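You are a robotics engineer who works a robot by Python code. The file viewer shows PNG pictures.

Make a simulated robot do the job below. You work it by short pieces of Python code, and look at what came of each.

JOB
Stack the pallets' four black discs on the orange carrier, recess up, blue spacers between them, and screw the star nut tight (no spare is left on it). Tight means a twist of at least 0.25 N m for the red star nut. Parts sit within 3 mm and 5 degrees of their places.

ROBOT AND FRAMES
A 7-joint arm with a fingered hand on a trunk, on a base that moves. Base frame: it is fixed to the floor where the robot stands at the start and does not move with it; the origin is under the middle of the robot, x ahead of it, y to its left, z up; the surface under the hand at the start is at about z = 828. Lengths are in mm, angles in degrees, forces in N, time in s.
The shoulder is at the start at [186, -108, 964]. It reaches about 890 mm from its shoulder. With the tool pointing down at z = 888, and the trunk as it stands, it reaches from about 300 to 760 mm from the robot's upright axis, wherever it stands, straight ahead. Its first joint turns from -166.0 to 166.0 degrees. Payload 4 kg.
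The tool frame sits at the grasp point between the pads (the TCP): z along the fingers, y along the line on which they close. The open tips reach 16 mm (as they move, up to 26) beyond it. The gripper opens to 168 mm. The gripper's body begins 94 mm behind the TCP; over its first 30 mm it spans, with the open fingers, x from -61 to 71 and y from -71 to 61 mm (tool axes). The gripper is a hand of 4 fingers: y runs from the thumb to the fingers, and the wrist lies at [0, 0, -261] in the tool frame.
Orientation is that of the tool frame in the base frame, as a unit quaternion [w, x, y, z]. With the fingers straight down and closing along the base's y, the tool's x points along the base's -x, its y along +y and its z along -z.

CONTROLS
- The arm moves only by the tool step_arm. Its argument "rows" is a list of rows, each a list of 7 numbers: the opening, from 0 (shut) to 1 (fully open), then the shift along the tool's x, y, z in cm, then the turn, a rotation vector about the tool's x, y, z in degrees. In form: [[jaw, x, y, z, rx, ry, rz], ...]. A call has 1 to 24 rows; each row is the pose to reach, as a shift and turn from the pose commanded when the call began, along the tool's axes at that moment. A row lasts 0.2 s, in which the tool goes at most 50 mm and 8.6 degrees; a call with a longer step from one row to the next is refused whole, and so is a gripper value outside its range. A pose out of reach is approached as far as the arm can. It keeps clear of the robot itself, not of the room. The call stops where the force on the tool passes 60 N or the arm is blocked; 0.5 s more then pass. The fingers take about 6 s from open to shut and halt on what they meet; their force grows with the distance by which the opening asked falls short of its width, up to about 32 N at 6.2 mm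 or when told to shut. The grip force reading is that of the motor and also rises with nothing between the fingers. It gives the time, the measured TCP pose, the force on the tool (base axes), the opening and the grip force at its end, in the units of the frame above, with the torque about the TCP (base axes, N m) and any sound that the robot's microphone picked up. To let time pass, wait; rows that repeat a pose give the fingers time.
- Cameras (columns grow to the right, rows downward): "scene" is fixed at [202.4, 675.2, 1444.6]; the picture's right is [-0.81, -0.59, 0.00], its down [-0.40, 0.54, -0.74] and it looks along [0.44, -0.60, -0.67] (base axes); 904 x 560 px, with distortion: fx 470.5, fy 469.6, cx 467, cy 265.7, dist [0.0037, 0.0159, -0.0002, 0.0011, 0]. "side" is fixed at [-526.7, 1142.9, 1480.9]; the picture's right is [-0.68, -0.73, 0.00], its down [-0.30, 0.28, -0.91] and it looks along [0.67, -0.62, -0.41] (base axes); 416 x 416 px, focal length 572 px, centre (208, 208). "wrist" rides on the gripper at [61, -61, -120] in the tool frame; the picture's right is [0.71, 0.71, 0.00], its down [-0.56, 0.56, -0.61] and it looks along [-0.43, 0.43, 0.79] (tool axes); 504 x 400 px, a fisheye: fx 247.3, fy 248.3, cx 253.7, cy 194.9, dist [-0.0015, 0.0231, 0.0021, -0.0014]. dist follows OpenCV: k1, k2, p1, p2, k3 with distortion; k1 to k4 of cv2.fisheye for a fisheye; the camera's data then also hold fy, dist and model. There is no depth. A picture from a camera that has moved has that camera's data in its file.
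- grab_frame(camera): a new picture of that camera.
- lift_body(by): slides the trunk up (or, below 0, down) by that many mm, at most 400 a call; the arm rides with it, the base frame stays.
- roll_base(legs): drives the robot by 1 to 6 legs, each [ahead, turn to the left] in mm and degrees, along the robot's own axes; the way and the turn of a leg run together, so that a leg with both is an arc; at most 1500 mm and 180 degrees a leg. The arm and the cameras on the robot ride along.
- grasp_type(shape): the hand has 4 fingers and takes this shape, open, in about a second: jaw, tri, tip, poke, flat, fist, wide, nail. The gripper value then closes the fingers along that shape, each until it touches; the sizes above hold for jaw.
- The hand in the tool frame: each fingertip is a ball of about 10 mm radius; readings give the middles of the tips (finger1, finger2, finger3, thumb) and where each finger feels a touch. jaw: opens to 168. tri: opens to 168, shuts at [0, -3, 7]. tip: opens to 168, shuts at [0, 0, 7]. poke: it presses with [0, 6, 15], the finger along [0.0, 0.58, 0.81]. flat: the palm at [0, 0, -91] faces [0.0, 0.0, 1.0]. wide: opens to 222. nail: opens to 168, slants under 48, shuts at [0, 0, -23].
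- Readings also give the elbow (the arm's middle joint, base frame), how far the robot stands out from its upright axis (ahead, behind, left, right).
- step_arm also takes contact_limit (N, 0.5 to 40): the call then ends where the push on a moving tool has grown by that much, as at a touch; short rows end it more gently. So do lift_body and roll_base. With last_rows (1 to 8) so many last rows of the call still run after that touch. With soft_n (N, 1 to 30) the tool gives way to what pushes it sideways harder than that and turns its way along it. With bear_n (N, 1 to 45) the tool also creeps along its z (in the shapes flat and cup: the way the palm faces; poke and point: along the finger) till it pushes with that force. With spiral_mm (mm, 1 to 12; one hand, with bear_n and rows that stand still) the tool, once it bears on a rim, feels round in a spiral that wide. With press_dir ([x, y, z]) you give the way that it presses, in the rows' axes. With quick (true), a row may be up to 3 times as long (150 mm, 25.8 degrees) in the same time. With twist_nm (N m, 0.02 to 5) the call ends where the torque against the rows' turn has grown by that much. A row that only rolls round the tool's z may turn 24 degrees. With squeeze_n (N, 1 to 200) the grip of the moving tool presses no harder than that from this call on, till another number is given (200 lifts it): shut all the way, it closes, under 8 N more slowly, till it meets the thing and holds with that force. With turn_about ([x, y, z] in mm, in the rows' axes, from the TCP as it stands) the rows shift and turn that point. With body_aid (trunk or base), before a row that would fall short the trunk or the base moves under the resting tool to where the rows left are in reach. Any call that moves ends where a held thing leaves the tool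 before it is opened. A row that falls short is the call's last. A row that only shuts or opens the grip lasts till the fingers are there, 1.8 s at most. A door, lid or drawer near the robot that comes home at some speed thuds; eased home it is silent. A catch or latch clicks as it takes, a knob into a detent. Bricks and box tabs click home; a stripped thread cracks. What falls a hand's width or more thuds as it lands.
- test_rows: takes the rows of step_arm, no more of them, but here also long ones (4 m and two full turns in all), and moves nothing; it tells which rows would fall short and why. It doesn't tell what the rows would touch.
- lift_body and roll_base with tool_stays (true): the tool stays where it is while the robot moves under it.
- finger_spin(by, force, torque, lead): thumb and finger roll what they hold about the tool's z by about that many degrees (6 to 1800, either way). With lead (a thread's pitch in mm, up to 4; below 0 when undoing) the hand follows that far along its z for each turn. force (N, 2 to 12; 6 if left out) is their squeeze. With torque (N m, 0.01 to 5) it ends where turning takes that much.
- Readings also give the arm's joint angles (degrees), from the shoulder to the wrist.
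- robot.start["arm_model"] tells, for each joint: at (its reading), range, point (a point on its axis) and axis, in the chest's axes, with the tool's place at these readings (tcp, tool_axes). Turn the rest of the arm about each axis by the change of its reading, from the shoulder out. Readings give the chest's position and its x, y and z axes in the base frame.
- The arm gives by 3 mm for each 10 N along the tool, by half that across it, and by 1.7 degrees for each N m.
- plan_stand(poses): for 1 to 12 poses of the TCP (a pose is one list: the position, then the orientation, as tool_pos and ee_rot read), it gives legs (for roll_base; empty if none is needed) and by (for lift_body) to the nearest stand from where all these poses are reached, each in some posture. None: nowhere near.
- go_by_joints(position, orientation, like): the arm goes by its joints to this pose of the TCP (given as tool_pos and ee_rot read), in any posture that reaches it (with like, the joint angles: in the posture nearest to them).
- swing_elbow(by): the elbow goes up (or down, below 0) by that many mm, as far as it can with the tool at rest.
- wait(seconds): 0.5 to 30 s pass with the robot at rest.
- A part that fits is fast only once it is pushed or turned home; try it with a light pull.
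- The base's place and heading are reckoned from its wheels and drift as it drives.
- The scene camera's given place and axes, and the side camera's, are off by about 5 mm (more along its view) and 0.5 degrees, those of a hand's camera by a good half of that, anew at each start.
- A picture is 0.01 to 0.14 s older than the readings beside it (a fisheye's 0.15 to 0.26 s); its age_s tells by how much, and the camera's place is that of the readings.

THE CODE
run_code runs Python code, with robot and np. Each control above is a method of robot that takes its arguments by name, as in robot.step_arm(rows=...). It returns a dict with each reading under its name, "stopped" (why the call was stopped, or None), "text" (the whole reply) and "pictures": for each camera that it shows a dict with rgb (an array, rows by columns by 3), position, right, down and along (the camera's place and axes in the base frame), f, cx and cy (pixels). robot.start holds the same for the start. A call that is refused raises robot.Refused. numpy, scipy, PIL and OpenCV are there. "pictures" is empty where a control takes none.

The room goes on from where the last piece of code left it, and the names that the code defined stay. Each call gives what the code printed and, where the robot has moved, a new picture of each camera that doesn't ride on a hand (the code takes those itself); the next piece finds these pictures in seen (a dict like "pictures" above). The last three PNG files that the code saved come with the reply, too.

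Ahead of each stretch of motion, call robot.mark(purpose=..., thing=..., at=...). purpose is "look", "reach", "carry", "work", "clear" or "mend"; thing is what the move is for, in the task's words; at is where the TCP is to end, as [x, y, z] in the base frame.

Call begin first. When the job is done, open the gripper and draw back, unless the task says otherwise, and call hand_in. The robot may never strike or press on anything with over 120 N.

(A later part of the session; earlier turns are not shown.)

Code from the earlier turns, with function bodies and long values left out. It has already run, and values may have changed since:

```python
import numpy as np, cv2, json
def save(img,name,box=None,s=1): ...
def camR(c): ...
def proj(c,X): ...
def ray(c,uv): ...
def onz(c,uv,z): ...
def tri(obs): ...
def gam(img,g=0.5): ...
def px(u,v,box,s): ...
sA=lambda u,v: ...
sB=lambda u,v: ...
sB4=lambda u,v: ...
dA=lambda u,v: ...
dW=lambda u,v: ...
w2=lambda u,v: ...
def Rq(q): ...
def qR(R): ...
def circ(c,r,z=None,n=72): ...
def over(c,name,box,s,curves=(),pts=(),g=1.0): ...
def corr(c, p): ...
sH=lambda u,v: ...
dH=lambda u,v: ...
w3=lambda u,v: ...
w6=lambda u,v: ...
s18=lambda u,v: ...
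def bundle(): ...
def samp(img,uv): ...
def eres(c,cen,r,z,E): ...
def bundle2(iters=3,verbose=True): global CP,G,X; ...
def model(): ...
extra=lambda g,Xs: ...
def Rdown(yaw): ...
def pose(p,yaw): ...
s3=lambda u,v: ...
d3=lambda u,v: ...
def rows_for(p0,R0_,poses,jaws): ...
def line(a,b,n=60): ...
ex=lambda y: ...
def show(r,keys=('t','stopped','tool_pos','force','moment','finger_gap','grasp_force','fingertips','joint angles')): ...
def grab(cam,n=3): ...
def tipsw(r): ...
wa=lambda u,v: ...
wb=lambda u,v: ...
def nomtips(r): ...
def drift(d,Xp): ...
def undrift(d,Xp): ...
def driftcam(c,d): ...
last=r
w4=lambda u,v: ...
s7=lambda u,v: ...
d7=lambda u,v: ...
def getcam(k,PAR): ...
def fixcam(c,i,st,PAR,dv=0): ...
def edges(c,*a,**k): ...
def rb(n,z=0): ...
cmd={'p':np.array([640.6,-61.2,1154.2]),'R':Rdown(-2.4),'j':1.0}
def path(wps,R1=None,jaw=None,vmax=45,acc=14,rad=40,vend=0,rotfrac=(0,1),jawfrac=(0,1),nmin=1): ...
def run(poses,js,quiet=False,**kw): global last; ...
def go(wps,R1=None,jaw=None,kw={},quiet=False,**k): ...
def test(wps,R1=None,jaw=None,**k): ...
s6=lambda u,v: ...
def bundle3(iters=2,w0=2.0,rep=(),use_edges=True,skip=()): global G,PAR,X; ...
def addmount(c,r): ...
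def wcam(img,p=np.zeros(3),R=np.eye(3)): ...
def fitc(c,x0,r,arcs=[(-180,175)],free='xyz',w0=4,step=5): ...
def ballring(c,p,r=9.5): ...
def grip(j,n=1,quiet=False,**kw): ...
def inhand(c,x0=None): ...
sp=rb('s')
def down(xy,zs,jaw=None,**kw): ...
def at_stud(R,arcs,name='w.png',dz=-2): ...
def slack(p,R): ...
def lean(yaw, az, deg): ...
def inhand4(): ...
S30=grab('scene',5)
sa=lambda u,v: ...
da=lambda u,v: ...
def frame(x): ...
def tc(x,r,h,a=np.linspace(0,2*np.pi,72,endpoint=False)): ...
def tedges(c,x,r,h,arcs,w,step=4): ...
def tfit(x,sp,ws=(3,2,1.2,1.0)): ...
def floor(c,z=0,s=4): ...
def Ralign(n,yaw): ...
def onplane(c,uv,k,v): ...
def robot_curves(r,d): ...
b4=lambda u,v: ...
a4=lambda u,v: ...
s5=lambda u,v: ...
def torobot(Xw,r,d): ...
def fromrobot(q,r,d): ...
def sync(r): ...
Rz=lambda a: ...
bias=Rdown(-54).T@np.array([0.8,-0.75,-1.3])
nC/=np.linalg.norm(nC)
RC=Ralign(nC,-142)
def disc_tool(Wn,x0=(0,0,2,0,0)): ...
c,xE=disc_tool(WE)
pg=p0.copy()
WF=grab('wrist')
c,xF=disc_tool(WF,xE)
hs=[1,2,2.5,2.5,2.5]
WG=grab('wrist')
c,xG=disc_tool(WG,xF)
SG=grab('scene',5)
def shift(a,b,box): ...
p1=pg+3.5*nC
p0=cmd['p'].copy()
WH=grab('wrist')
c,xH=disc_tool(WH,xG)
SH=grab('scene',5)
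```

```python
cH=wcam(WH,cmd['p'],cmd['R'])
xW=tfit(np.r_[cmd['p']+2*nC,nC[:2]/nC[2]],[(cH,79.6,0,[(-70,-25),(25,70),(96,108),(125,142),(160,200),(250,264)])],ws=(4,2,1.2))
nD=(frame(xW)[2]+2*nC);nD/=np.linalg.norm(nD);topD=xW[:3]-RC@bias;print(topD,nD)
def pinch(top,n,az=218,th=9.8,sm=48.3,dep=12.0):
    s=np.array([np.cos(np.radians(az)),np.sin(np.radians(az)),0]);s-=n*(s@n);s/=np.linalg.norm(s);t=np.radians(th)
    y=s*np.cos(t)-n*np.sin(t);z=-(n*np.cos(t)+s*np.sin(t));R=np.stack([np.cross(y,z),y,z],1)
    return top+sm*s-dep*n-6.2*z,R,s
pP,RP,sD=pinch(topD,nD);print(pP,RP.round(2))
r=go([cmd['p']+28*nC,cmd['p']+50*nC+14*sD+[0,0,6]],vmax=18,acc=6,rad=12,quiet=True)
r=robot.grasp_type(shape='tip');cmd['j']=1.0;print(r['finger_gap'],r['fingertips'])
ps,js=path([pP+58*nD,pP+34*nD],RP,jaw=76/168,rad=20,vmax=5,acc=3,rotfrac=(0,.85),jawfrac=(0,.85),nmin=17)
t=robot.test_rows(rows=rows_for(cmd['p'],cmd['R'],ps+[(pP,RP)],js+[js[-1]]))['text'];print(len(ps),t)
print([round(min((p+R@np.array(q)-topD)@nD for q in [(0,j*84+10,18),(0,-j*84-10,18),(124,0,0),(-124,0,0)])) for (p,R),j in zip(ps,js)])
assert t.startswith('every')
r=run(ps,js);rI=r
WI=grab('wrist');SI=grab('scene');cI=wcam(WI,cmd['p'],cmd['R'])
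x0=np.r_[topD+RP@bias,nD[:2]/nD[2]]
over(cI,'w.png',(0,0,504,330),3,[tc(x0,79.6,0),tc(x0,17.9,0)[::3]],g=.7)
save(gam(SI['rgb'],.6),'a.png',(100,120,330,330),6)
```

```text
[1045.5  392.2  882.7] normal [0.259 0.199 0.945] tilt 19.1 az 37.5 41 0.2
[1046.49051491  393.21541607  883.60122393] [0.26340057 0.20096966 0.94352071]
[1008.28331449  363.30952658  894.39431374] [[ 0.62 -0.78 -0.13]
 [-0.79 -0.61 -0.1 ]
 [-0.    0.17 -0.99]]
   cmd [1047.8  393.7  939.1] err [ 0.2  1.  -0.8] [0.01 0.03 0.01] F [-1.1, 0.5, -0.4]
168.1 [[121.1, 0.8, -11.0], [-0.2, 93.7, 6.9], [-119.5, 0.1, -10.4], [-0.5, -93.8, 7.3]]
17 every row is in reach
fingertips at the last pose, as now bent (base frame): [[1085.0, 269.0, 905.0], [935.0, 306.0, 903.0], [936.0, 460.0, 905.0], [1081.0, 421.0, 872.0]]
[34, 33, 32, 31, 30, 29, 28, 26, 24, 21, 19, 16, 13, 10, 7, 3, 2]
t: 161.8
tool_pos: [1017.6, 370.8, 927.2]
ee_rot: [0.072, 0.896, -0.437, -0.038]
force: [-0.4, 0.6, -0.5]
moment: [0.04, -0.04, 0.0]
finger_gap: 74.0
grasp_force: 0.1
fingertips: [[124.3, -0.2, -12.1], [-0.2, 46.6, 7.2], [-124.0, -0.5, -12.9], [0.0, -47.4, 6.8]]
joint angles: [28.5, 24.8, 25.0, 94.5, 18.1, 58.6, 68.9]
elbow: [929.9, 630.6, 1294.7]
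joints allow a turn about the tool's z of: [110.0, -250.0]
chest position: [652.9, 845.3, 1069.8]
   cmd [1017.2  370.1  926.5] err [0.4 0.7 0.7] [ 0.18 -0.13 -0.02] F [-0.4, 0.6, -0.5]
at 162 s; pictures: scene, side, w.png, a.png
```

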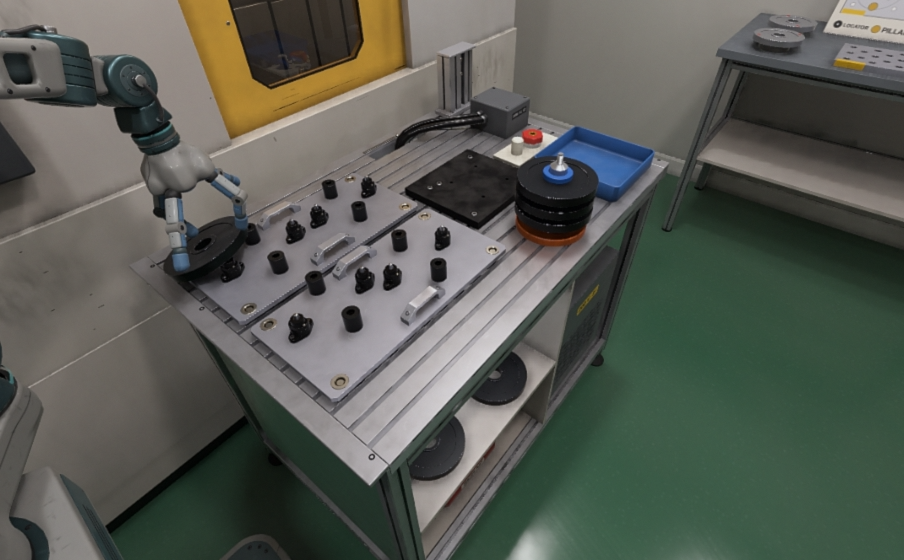

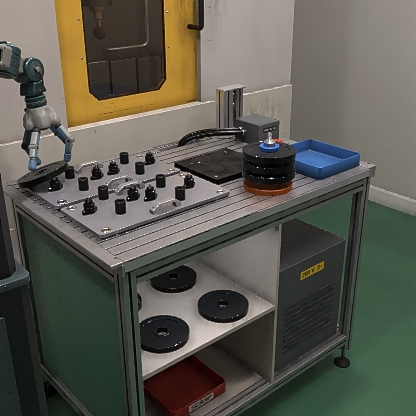

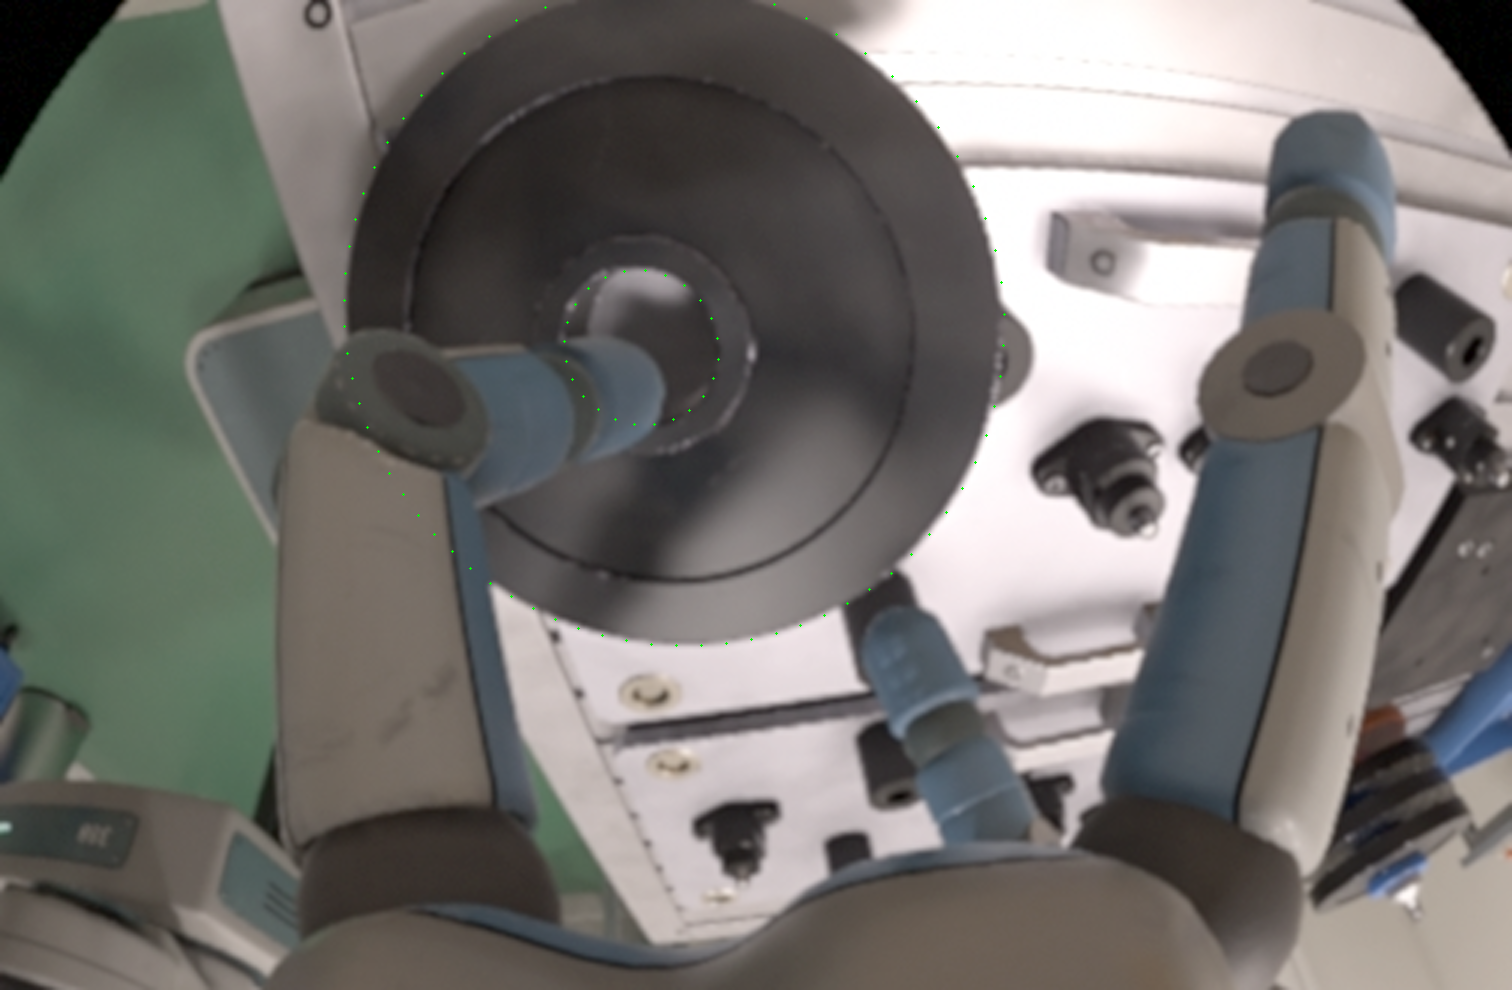

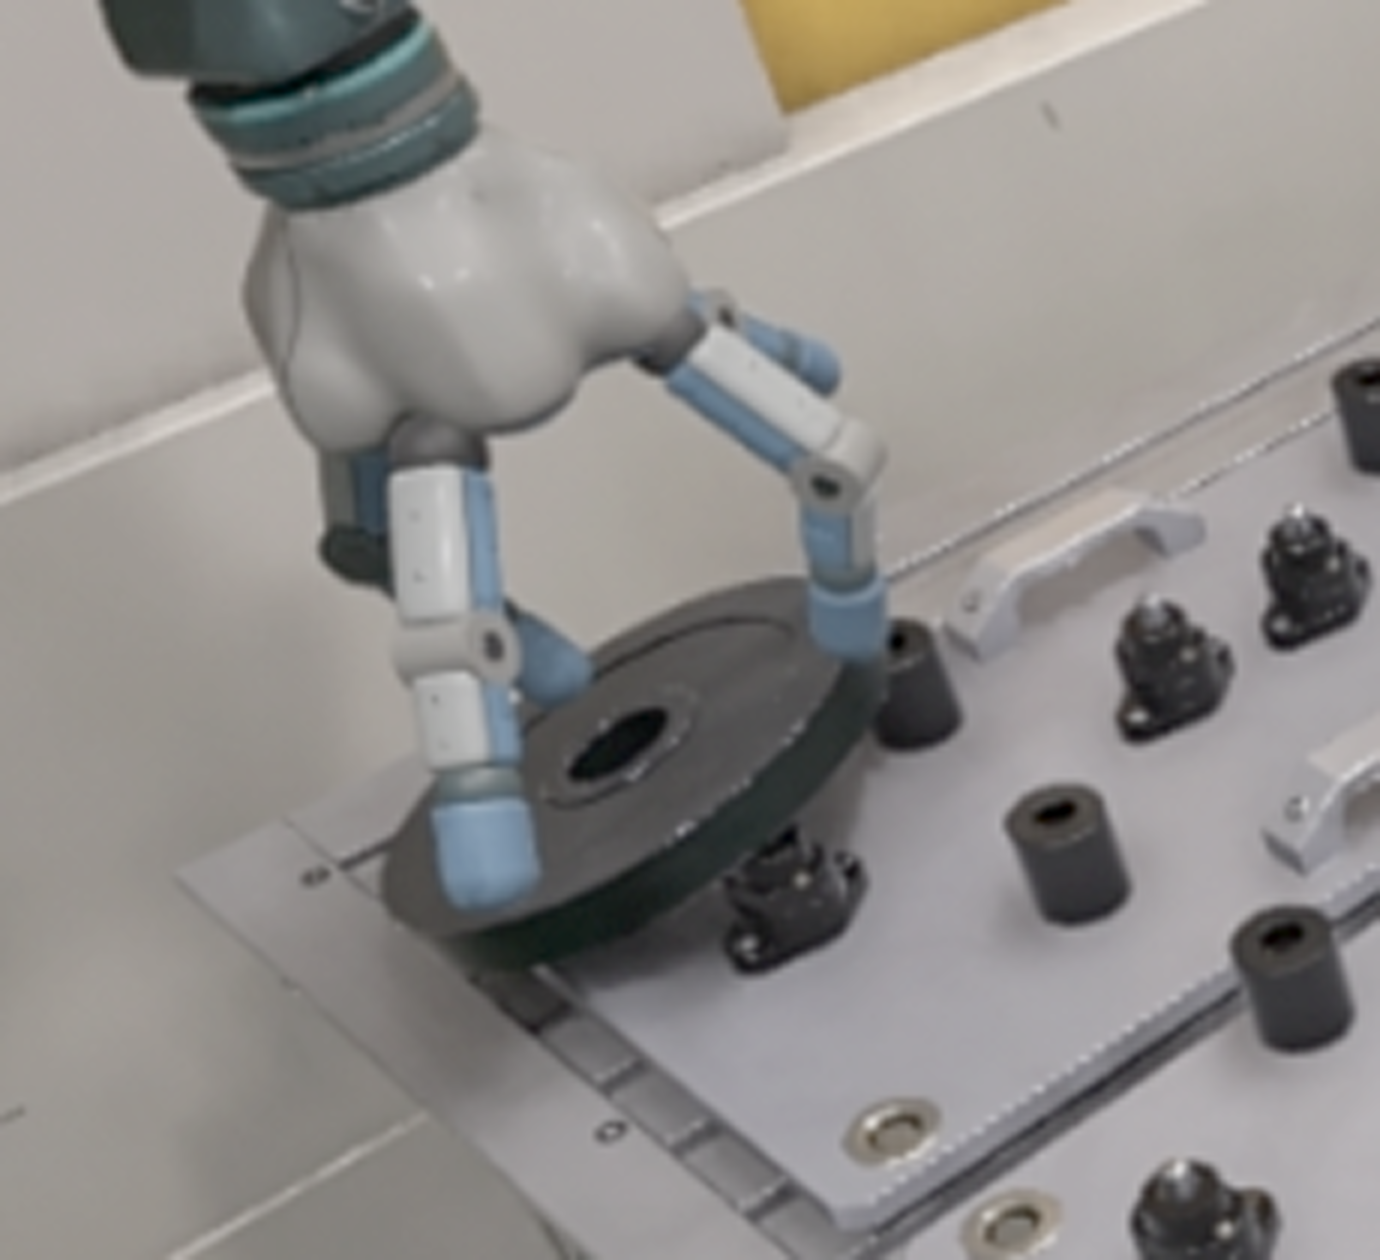

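```python
mask=np.zeros((400,504),np.uint8)
for poly in ([(300,400),(350,315),(690,320),(700,440),(500,530),(540,830),(265,870)],[(810,560),(900,560),(990,690),(1050,860),(880,870)],[(1240,90),(1420,90),(1420,860),(1080,860)],[(0,830),(1512,830),(1512,1200),(0,1200)]):
    cv2.fillPoly(mask,[(np.array(poly)/3).astype(np.int32)],1)
mask[:4]=1
_te=tedges
def tedges(c,*a,**k):
    A,q,n=_te(c,*a,**k)
    if c.get('model')!='fisheye' or len(A)==0: return A,q,n
    ok=mask[np.clip(q[:,1].round().astype(int),0,399),np.clip(q[:,0].round().astype(int),0,503)]==0
    return A[ok],q[ok],n[ok]
xI=tfit(x0,[(cI,79.6,0,[(-180,176)]),(cI,60.3,0,[(-180,176)])][:1])
xI2=tfit(x0,[(cI,79.6,0,[(-180,176)]),(cI,17.7,0,[(-180,176)])])
topI=xI[:3]-RP@bias;print(topI,topD)
nI=frame(xI)[2]+2*nD;nI/=np.linalg.norm(nI)
pP,RP,sD=pinch(topI,nI,sm=48.8)
hs=[29,23,17,11,6,2.5,0]
r=run([(pP+h*nI,RP) for h in hs],[75/168]*len(hs),contact_limit=3)
WJ=grab('wrist');cJ=wcam(WJ,cmd['p'],cmd['R']);xJ=tfit(xI,[(cJ,79.6,0,[(-180,176)])])
def rel(x,r):
    top=x[:3]-cmd['R']@bias;n=frame(x)[2];s=cmd['R'][:,1]-n*(cmd['R'][:,1]@n);s/=np.linalg.norm(s);l=np.cross(n,s)
    f=lambda t:np.round([(cmd['p']+cmd['R']@np.array(t)-top)@a for a in (s,l,-n)],1)
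    print('  (s, side, depth) finger',f(r['fingertips'][1]),'thumb',f(r['fingertips'][3]),'touch',[f(t) for t in (r.get('touch') or []) if t is not None],
      'pitch',round(np.degrees(np.arcsin(-cmd['R'][:,1]@n)),1),'roll',round(np.degrees(np.arcsin(cmd['R'][:,0]@n)),1),'centre in tool',np.round(cmd['R'].T@(top-cmd['p']),1))
rel(xJ,r)
over(cJ,'w.png',(60,0,400,290),4,[tc(xJ,79.6,0),tc(xJ,17.9,0)[::3]],g=.7)
```

```text
[1045.2  394.   881. ] normal [0.275 0.203 0.94 ] tilt 20.0 az 36.4 56 0.12
[1045.3  393.7  880.7] normal [0.282 0.191 0.94 ] tilt 19.9 az 34.1 99 0.2
[1046.15726771  393.40318637  882.21038243] [1046.49051491  393.21541607  883.60122393]
t: 163.9
tool_pos: [1007.0, 364.4, 893.7]
ee_rot: [0.075, 0.895, -0.437, -0.04]
force: [-0.3, 0.1, 0.6]
moment: [-0.02, 0.04, -0.02]
finger_gap: 74.3
grasp_force: 0.0
fingertips: [[124.3, -0.2, -12.1], [-0.2, 46.6, 7.2], [-124.0, -0.5, -12.9], [0.0, -47.4, 6.8]]
joint angles: [28.8, 26.1, 28.0, 97.0, 16.3, 52.9, 69.8]
elbow: [928.7, 617.4, 1285.2]
joints allow a turn about the tool's z of: [110.0, -250.0]
chest position: [652.8, 845.4, 1069.8]
   cmd [1007.6  363.2  893.3] err [-0.6  1.2  0.4] [-0.   -0.   -0.08] F [-0.3, 0.1, 0.6]
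[1044.7  393.   881.6] normal [0.267 0.192 0.944] tilt 19.2 az 35.7 51 0.09
  (s, side, depth) finger [93.6 -0.7 20.6] thumb [ 0.9 -0.5  4.8] touch [] pitch 9.5 roll 0.4 centre in tool [  0.5 -49.1   2.2]
at 164 s; pictures: scene, side, w.png
```

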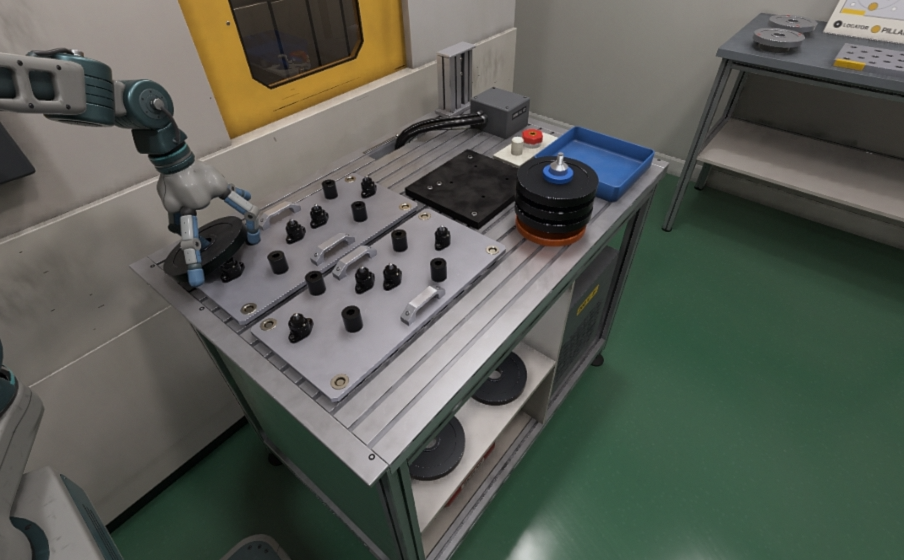

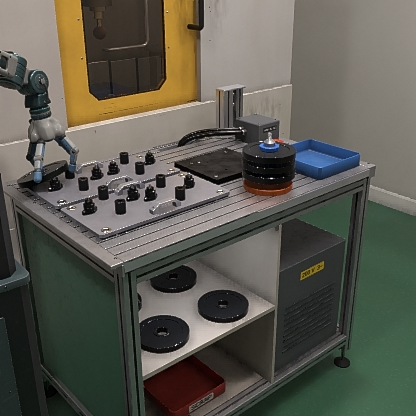

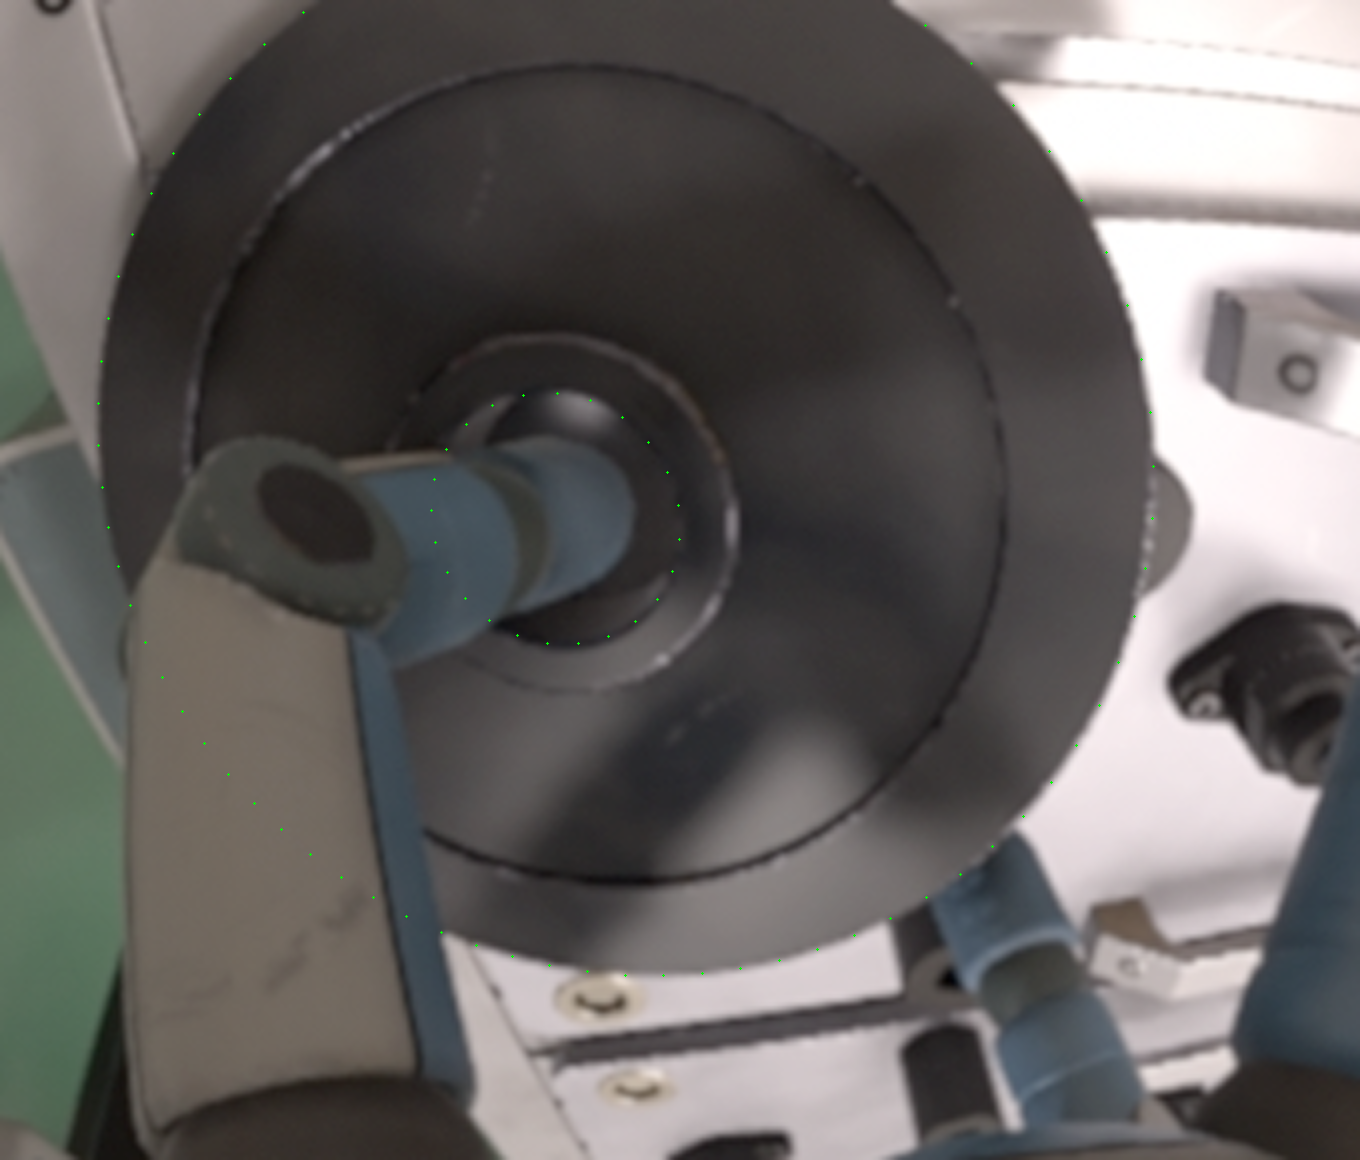

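```python
import inspect
WK=grab('wrist');SK=grab('scene')
cK=wcam(WK,cmd['p'],cmd['R'])
over(cK,'w.png',(0,0,504,400),3,[tc(xJ,80,0),tc(xJ,17.9,0)],g=.7)
save(SK['rgb'],'s.png',None,1.5)
print(sp if len(str(sp))<500 else [(a[1:]) for a in sp])
print(last.keys() if isinstance(last,dict) else type(last))
```

```text
[ 751.77722673 -298.62385353    0.        ]
dict_keys(['stopped', 'text', 't', 'tool_pos', 'ee_rot', 'force', 'moment', 'finger_gap', 'grasp_force', 'shape', 'fingertips', 'joint angles', 'elbow', "joints allow a turn about the tool's z of", 'trunk travel left (down, up)', 'robot x, y, heading', 'stands out', 'chest position', 'chest axes', 'pictures'])
at 164 s; pictures: w.png, s.png
```

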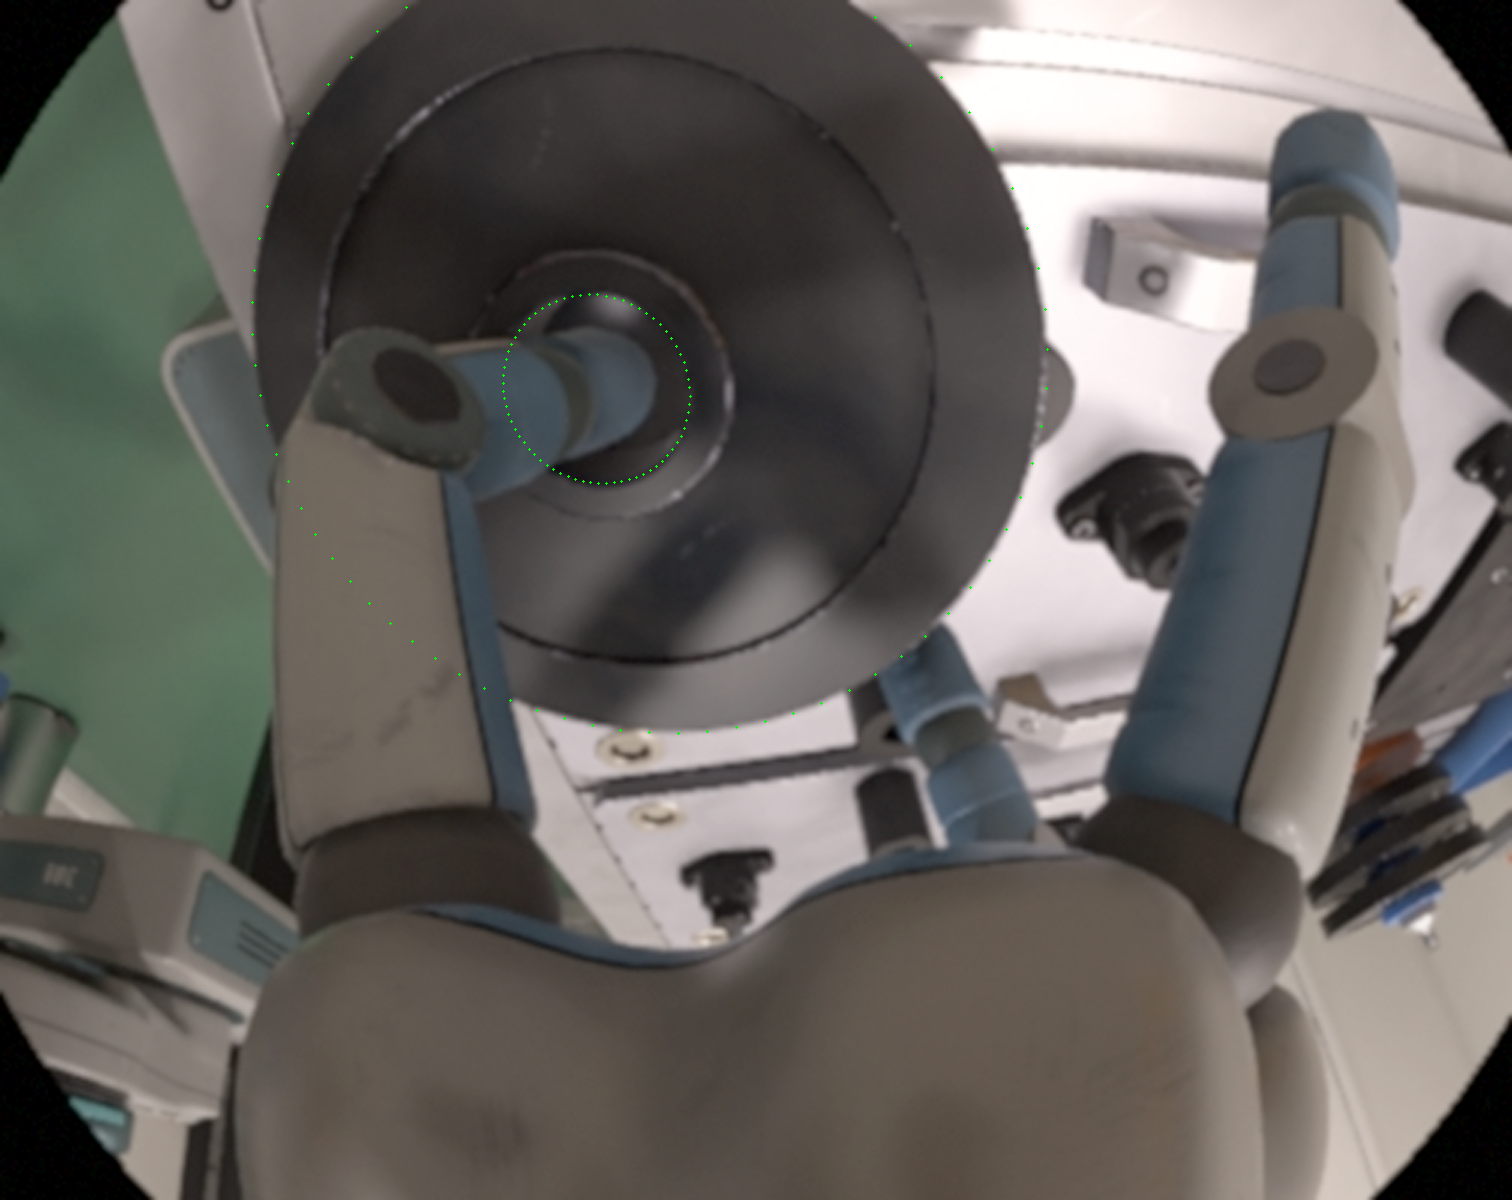

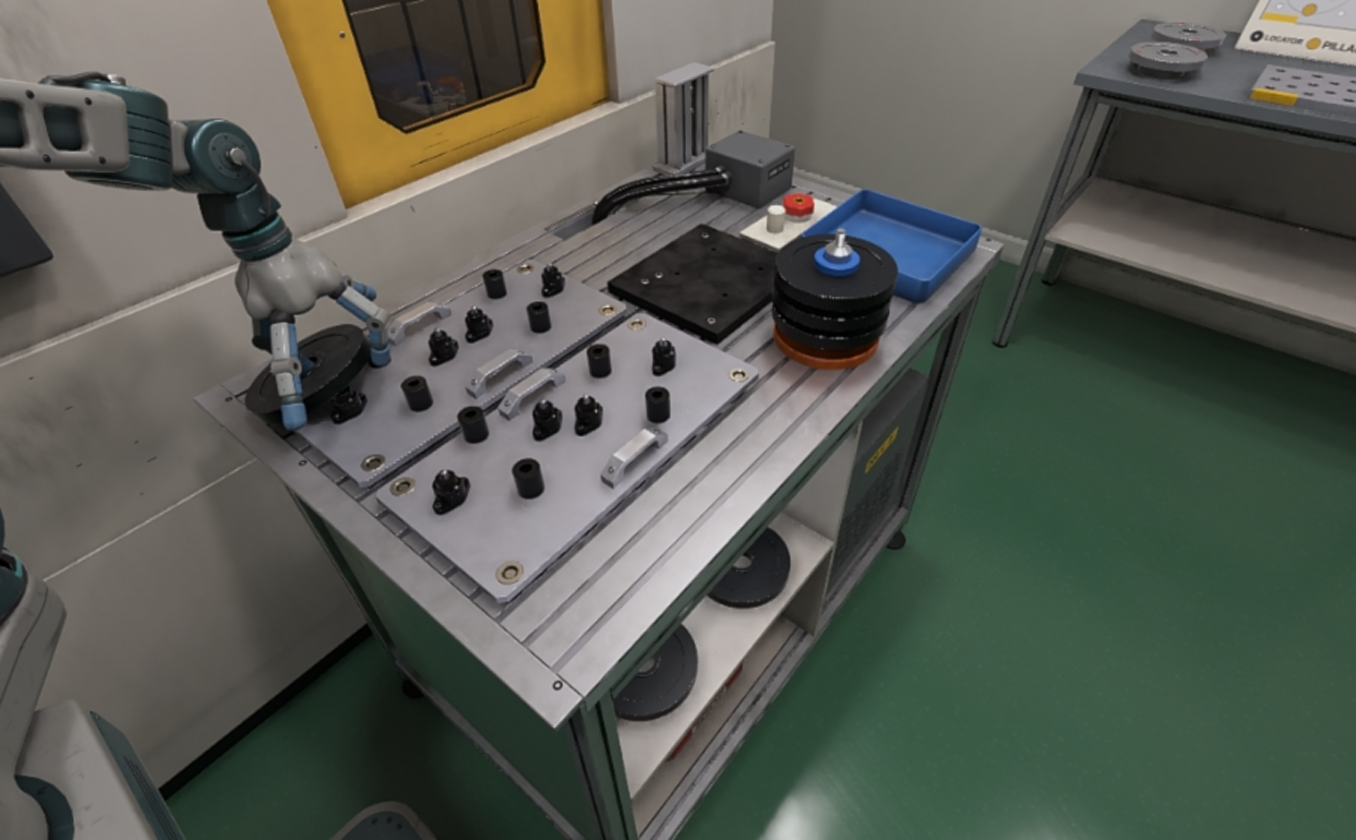

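```python
robot.mark(purpose="mend",thing="black disc 4",at=[float(v) for v in cmd['p']])
r=grip(0,2,squeeze_n=200)
WL=grab('wrist');cL=wcam(WL,cmd['p'],cmd['R'])
xL=tfit(xJ,[(cL,80,0,[(-180,175)]),(cL,17.9,0,[(-180,175)])])
rel(xL,r)
over(cL,'w.png',(0,0,504,400),3,[tc(xL,80,0),tc(xL,17.9,0)],g=.7)
```

```text
t: 166.2
tool_pos: [1007.4, 365.5, 891.4]
ee_rot: [0.078, 0.895, -0.438, -0.042]
force: [1.8, -0.2, -1.7]
mean force: [0.53, 0.44, -0.01]
moment: [-0.12, 0.16, -0.01]
finger_gap: 58.3
grasp_force: 32.3
fingertips: [[99.5, -0.3, 5.4], [-0.7, 37.8, 5.1], [-98.4, 0.2, 5.1], [-0.1, -36.1, 5.8]]
touch: [-, [0.0, 32.5, 5.4], -, [-0.1, -29.7, 4.9]]
joint angles: [28.6, 26.1, 28.0, 97.3, 16.6, 52.6, 69.8]
elbow: [933.3, 617.9, 1283.5]
joints allow a turn about the tool's z of: [110.0, -250.0]
chest position: [653.3, 844.9, 1069.7]
   cmd [1007.6  363.2  893.3] err [-0.2  2.3 -1.9] [-0.21  0.34 -0.19] F [1.8, -0.2, -1.7]
[1044.7  393.5  883. ] normal [0.273 0.194 0.942] tilt 19.5 az 35.4 72 0.16
  (s, side, depth) finger [85.  -0.8 19. ] thumb [12.  -0.2  7.1] touch [array([79.7, -0.1, 18.4]), array([18.5, -0.2,  7.3])] pitch 9.8 roll 0.5 centre in tool [  0.1 -49.2   0.8]
at 166 s; pictures: scene, side, w.png
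```

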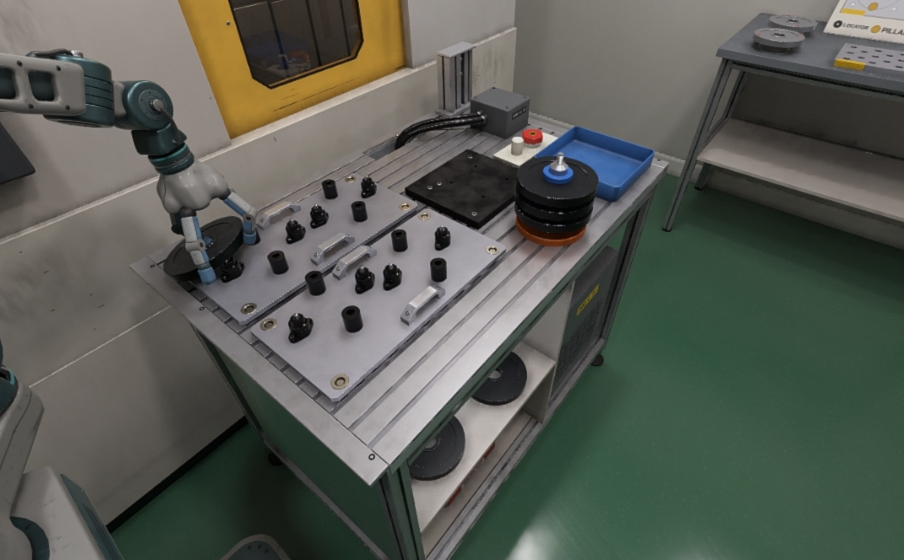

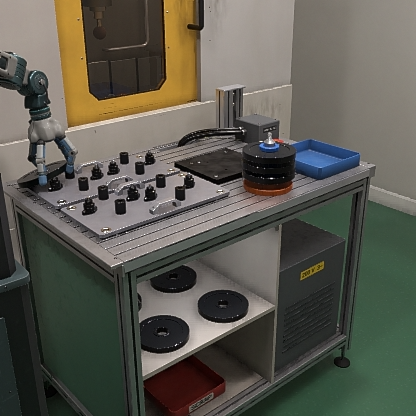

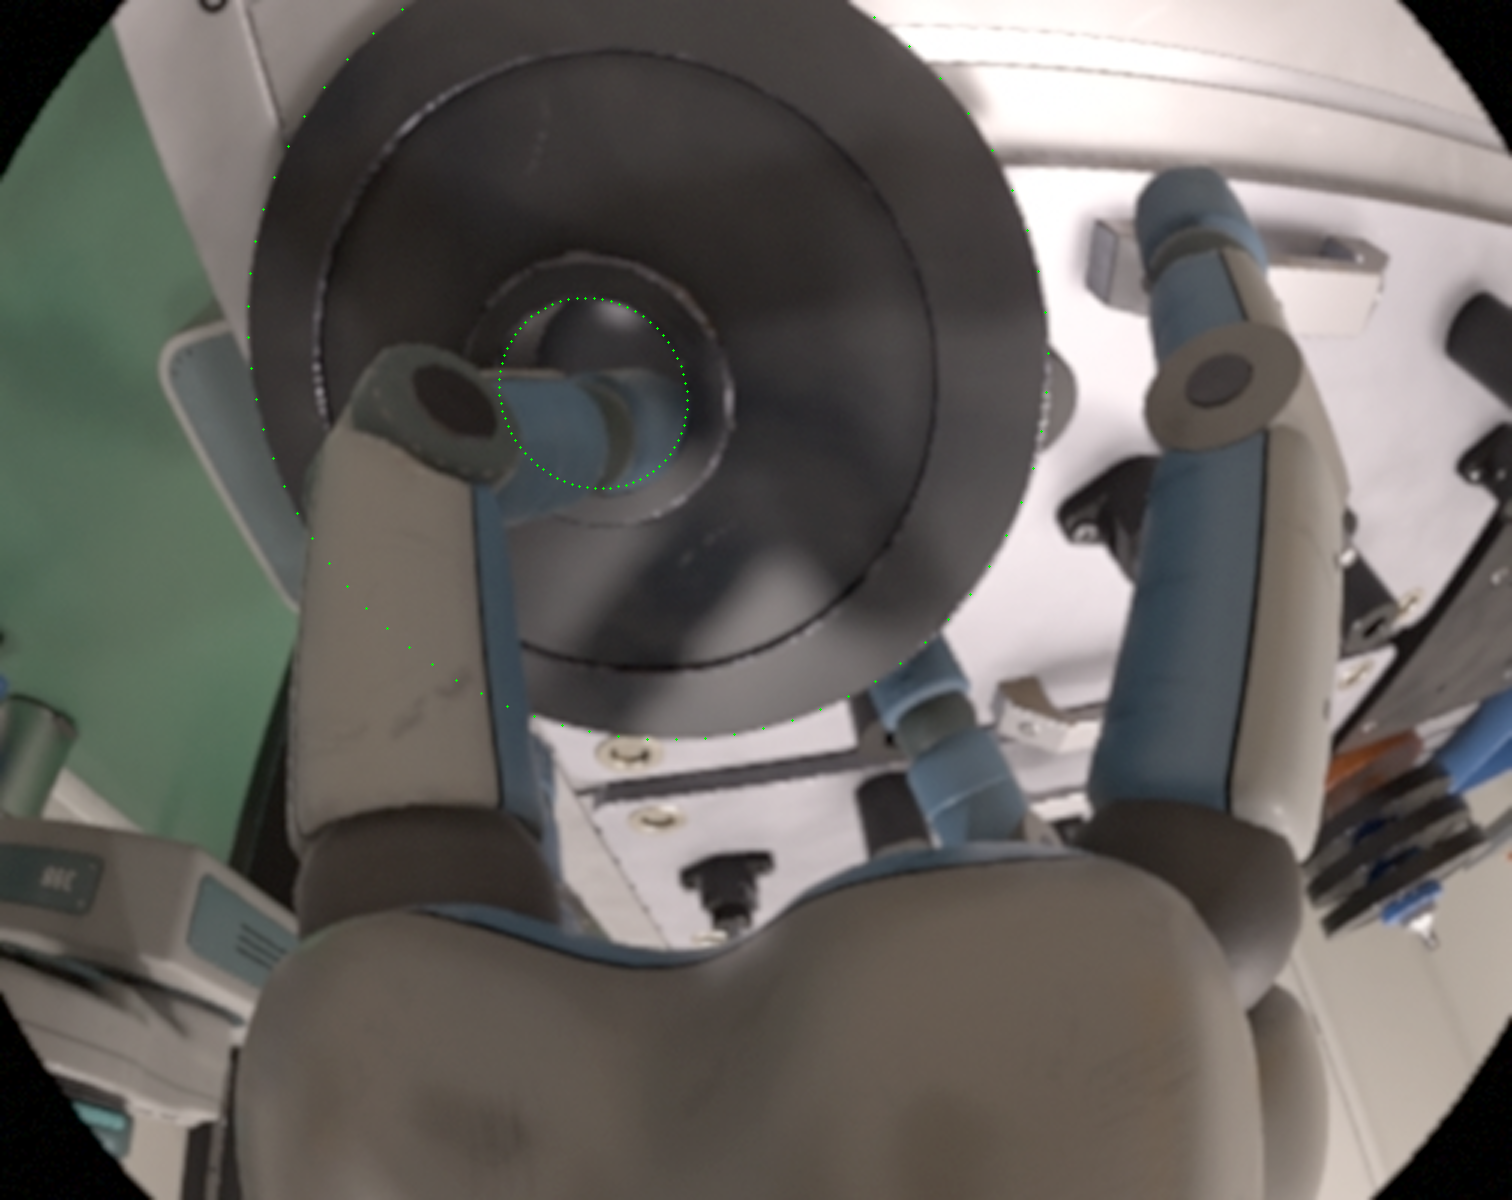

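```python
p0=cmd['p'].copy()
robot.mark(purpose="mend",thing="black disc 4",at=[float(v) for v in p0+[0,0,8]])
r=run([(p0+[0,0,z],cmd['R']) for z in (1,2.5,4.5,6.5,8)],[0]*5)
WM=grab('wrist');cM=wcam(WM,cmd['p'],cmd['R'])
xM=tfit(xL+[0,0,6,0,0],[(cM,80,0,[(-180,175)]),(cM,17.9,0,[(-180,175)])],ws=(6,3,2,1.2,1))
rel(xM,r)
over(cM,'w.png',(0,0,504,400),3,[tc(xM,80,0),tc(xM,17.9,0)],g=.7)
```

```text
t: 167.3
tool_pos: [1007.1, 362.3, 900.2]
ee_rot: [0.081, 0.895, -0.437, -0.043]
force: [-0.8, 0.6, -9.2]
moment: [-0.27, 0.31, -0.02]
finger_gap: 58.5
grasp_force: 32.2
fingertips: [[97.9, -0.3, 5.5], [-0.7, 37.8, 5.1], [-98.4, 0.2, 5.1], [-0.1, -36.1, 5.8]]
touch: [-, [0.3, 31.7, 4.4], -, [0.6, -31.4, 5.2]]
joint angles: [28.7, 25.6, 27.6, 96.4, 17.9, 53.7, 68.9]
elbow: [931.2, 621.4, 1282.9]
joints allow a turn about the tool's z of: [110.0, -250.0]
chest position: [653.2, 844.9, 1069.7]
   cmd [1007.6  363.2  901.3] err [-0.5 -0.9 -1.1] [-0.47  0.61 -0.08] F [-0.8, 0.6, -9.2]
[1044.9  393.9  889.7] normal [0.292 0.212 0.933] tilt 21.1 az 36.0 71 0.17
  (s, side, depth) finger [85.2 -0.6 20.4] thumb [12.6 -0.   6.5] touch [array([79.4,  0.4, 18.5]), array([17.4,  0.7,  6.8])] pitch 11.4 roll 0.4 centre in tool [ -0.1 -49.8   2. ]
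at 167 s; pictures: scene, side, w.png
```

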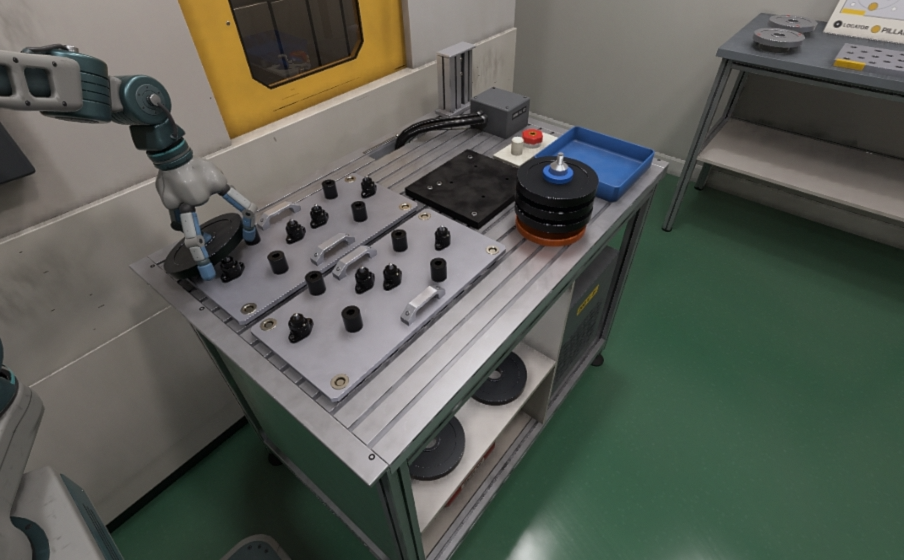

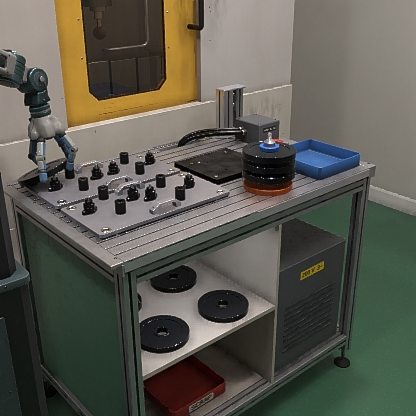

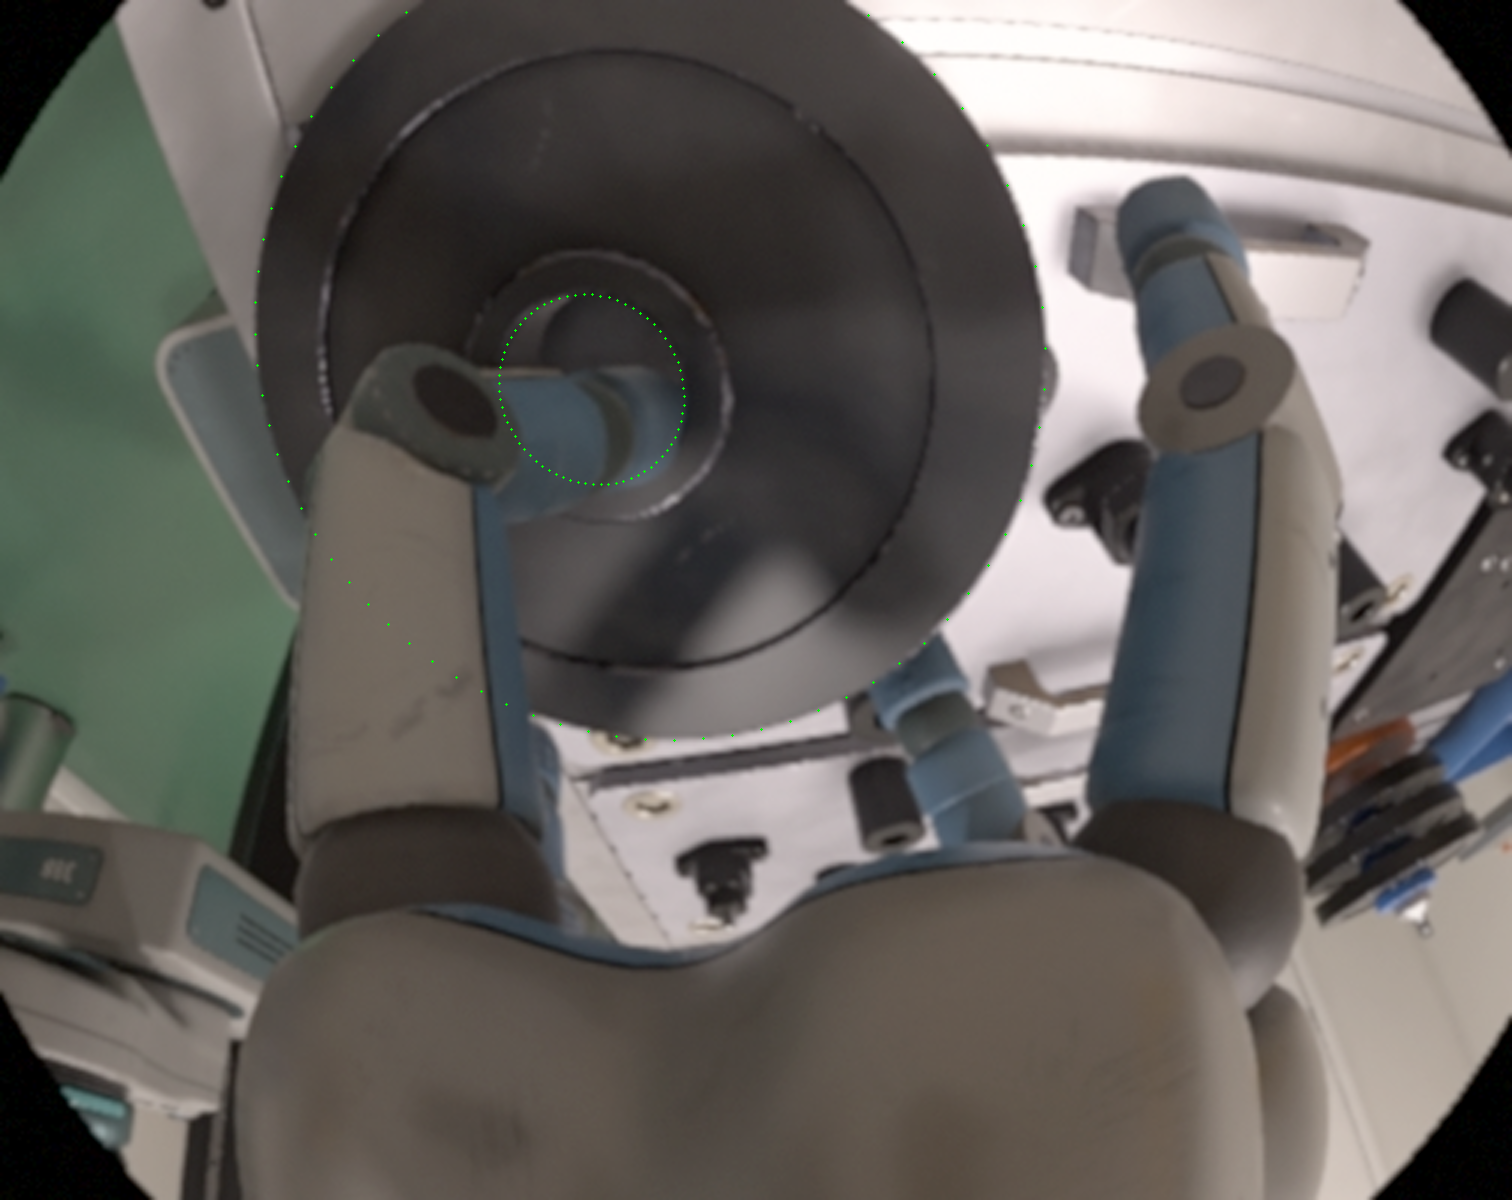

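```python
r=robot.wait(seconds=3);print(r['force'],r['moment'],r['finger_gap'],r['grasp_force'],r['fingertips'],r.get('touch'))
WN=grab('wrist');cN=wcam(WN,cmd['p'],cmd['R'])
xN=tfit(xM,[(cN,80,0,[(-180,175)]),(cN,17.9,0,[(-180,175)])])
rel(xN,r)
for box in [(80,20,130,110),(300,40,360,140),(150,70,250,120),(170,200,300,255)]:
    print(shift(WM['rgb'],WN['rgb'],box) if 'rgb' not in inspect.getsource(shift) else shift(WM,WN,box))
```

```text
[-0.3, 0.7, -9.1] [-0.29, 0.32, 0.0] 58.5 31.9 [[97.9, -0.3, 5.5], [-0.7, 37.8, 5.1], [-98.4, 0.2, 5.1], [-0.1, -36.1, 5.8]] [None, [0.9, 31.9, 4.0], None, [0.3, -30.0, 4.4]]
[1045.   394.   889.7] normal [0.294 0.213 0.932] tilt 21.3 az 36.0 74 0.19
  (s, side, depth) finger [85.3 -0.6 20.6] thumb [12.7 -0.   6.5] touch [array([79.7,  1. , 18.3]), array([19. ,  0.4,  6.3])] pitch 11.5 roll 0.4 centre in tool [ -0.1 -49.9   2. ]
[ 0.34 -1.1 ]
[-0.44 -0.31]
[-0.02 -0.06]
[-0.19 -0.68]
at 170 s; pictures: scene, side
```

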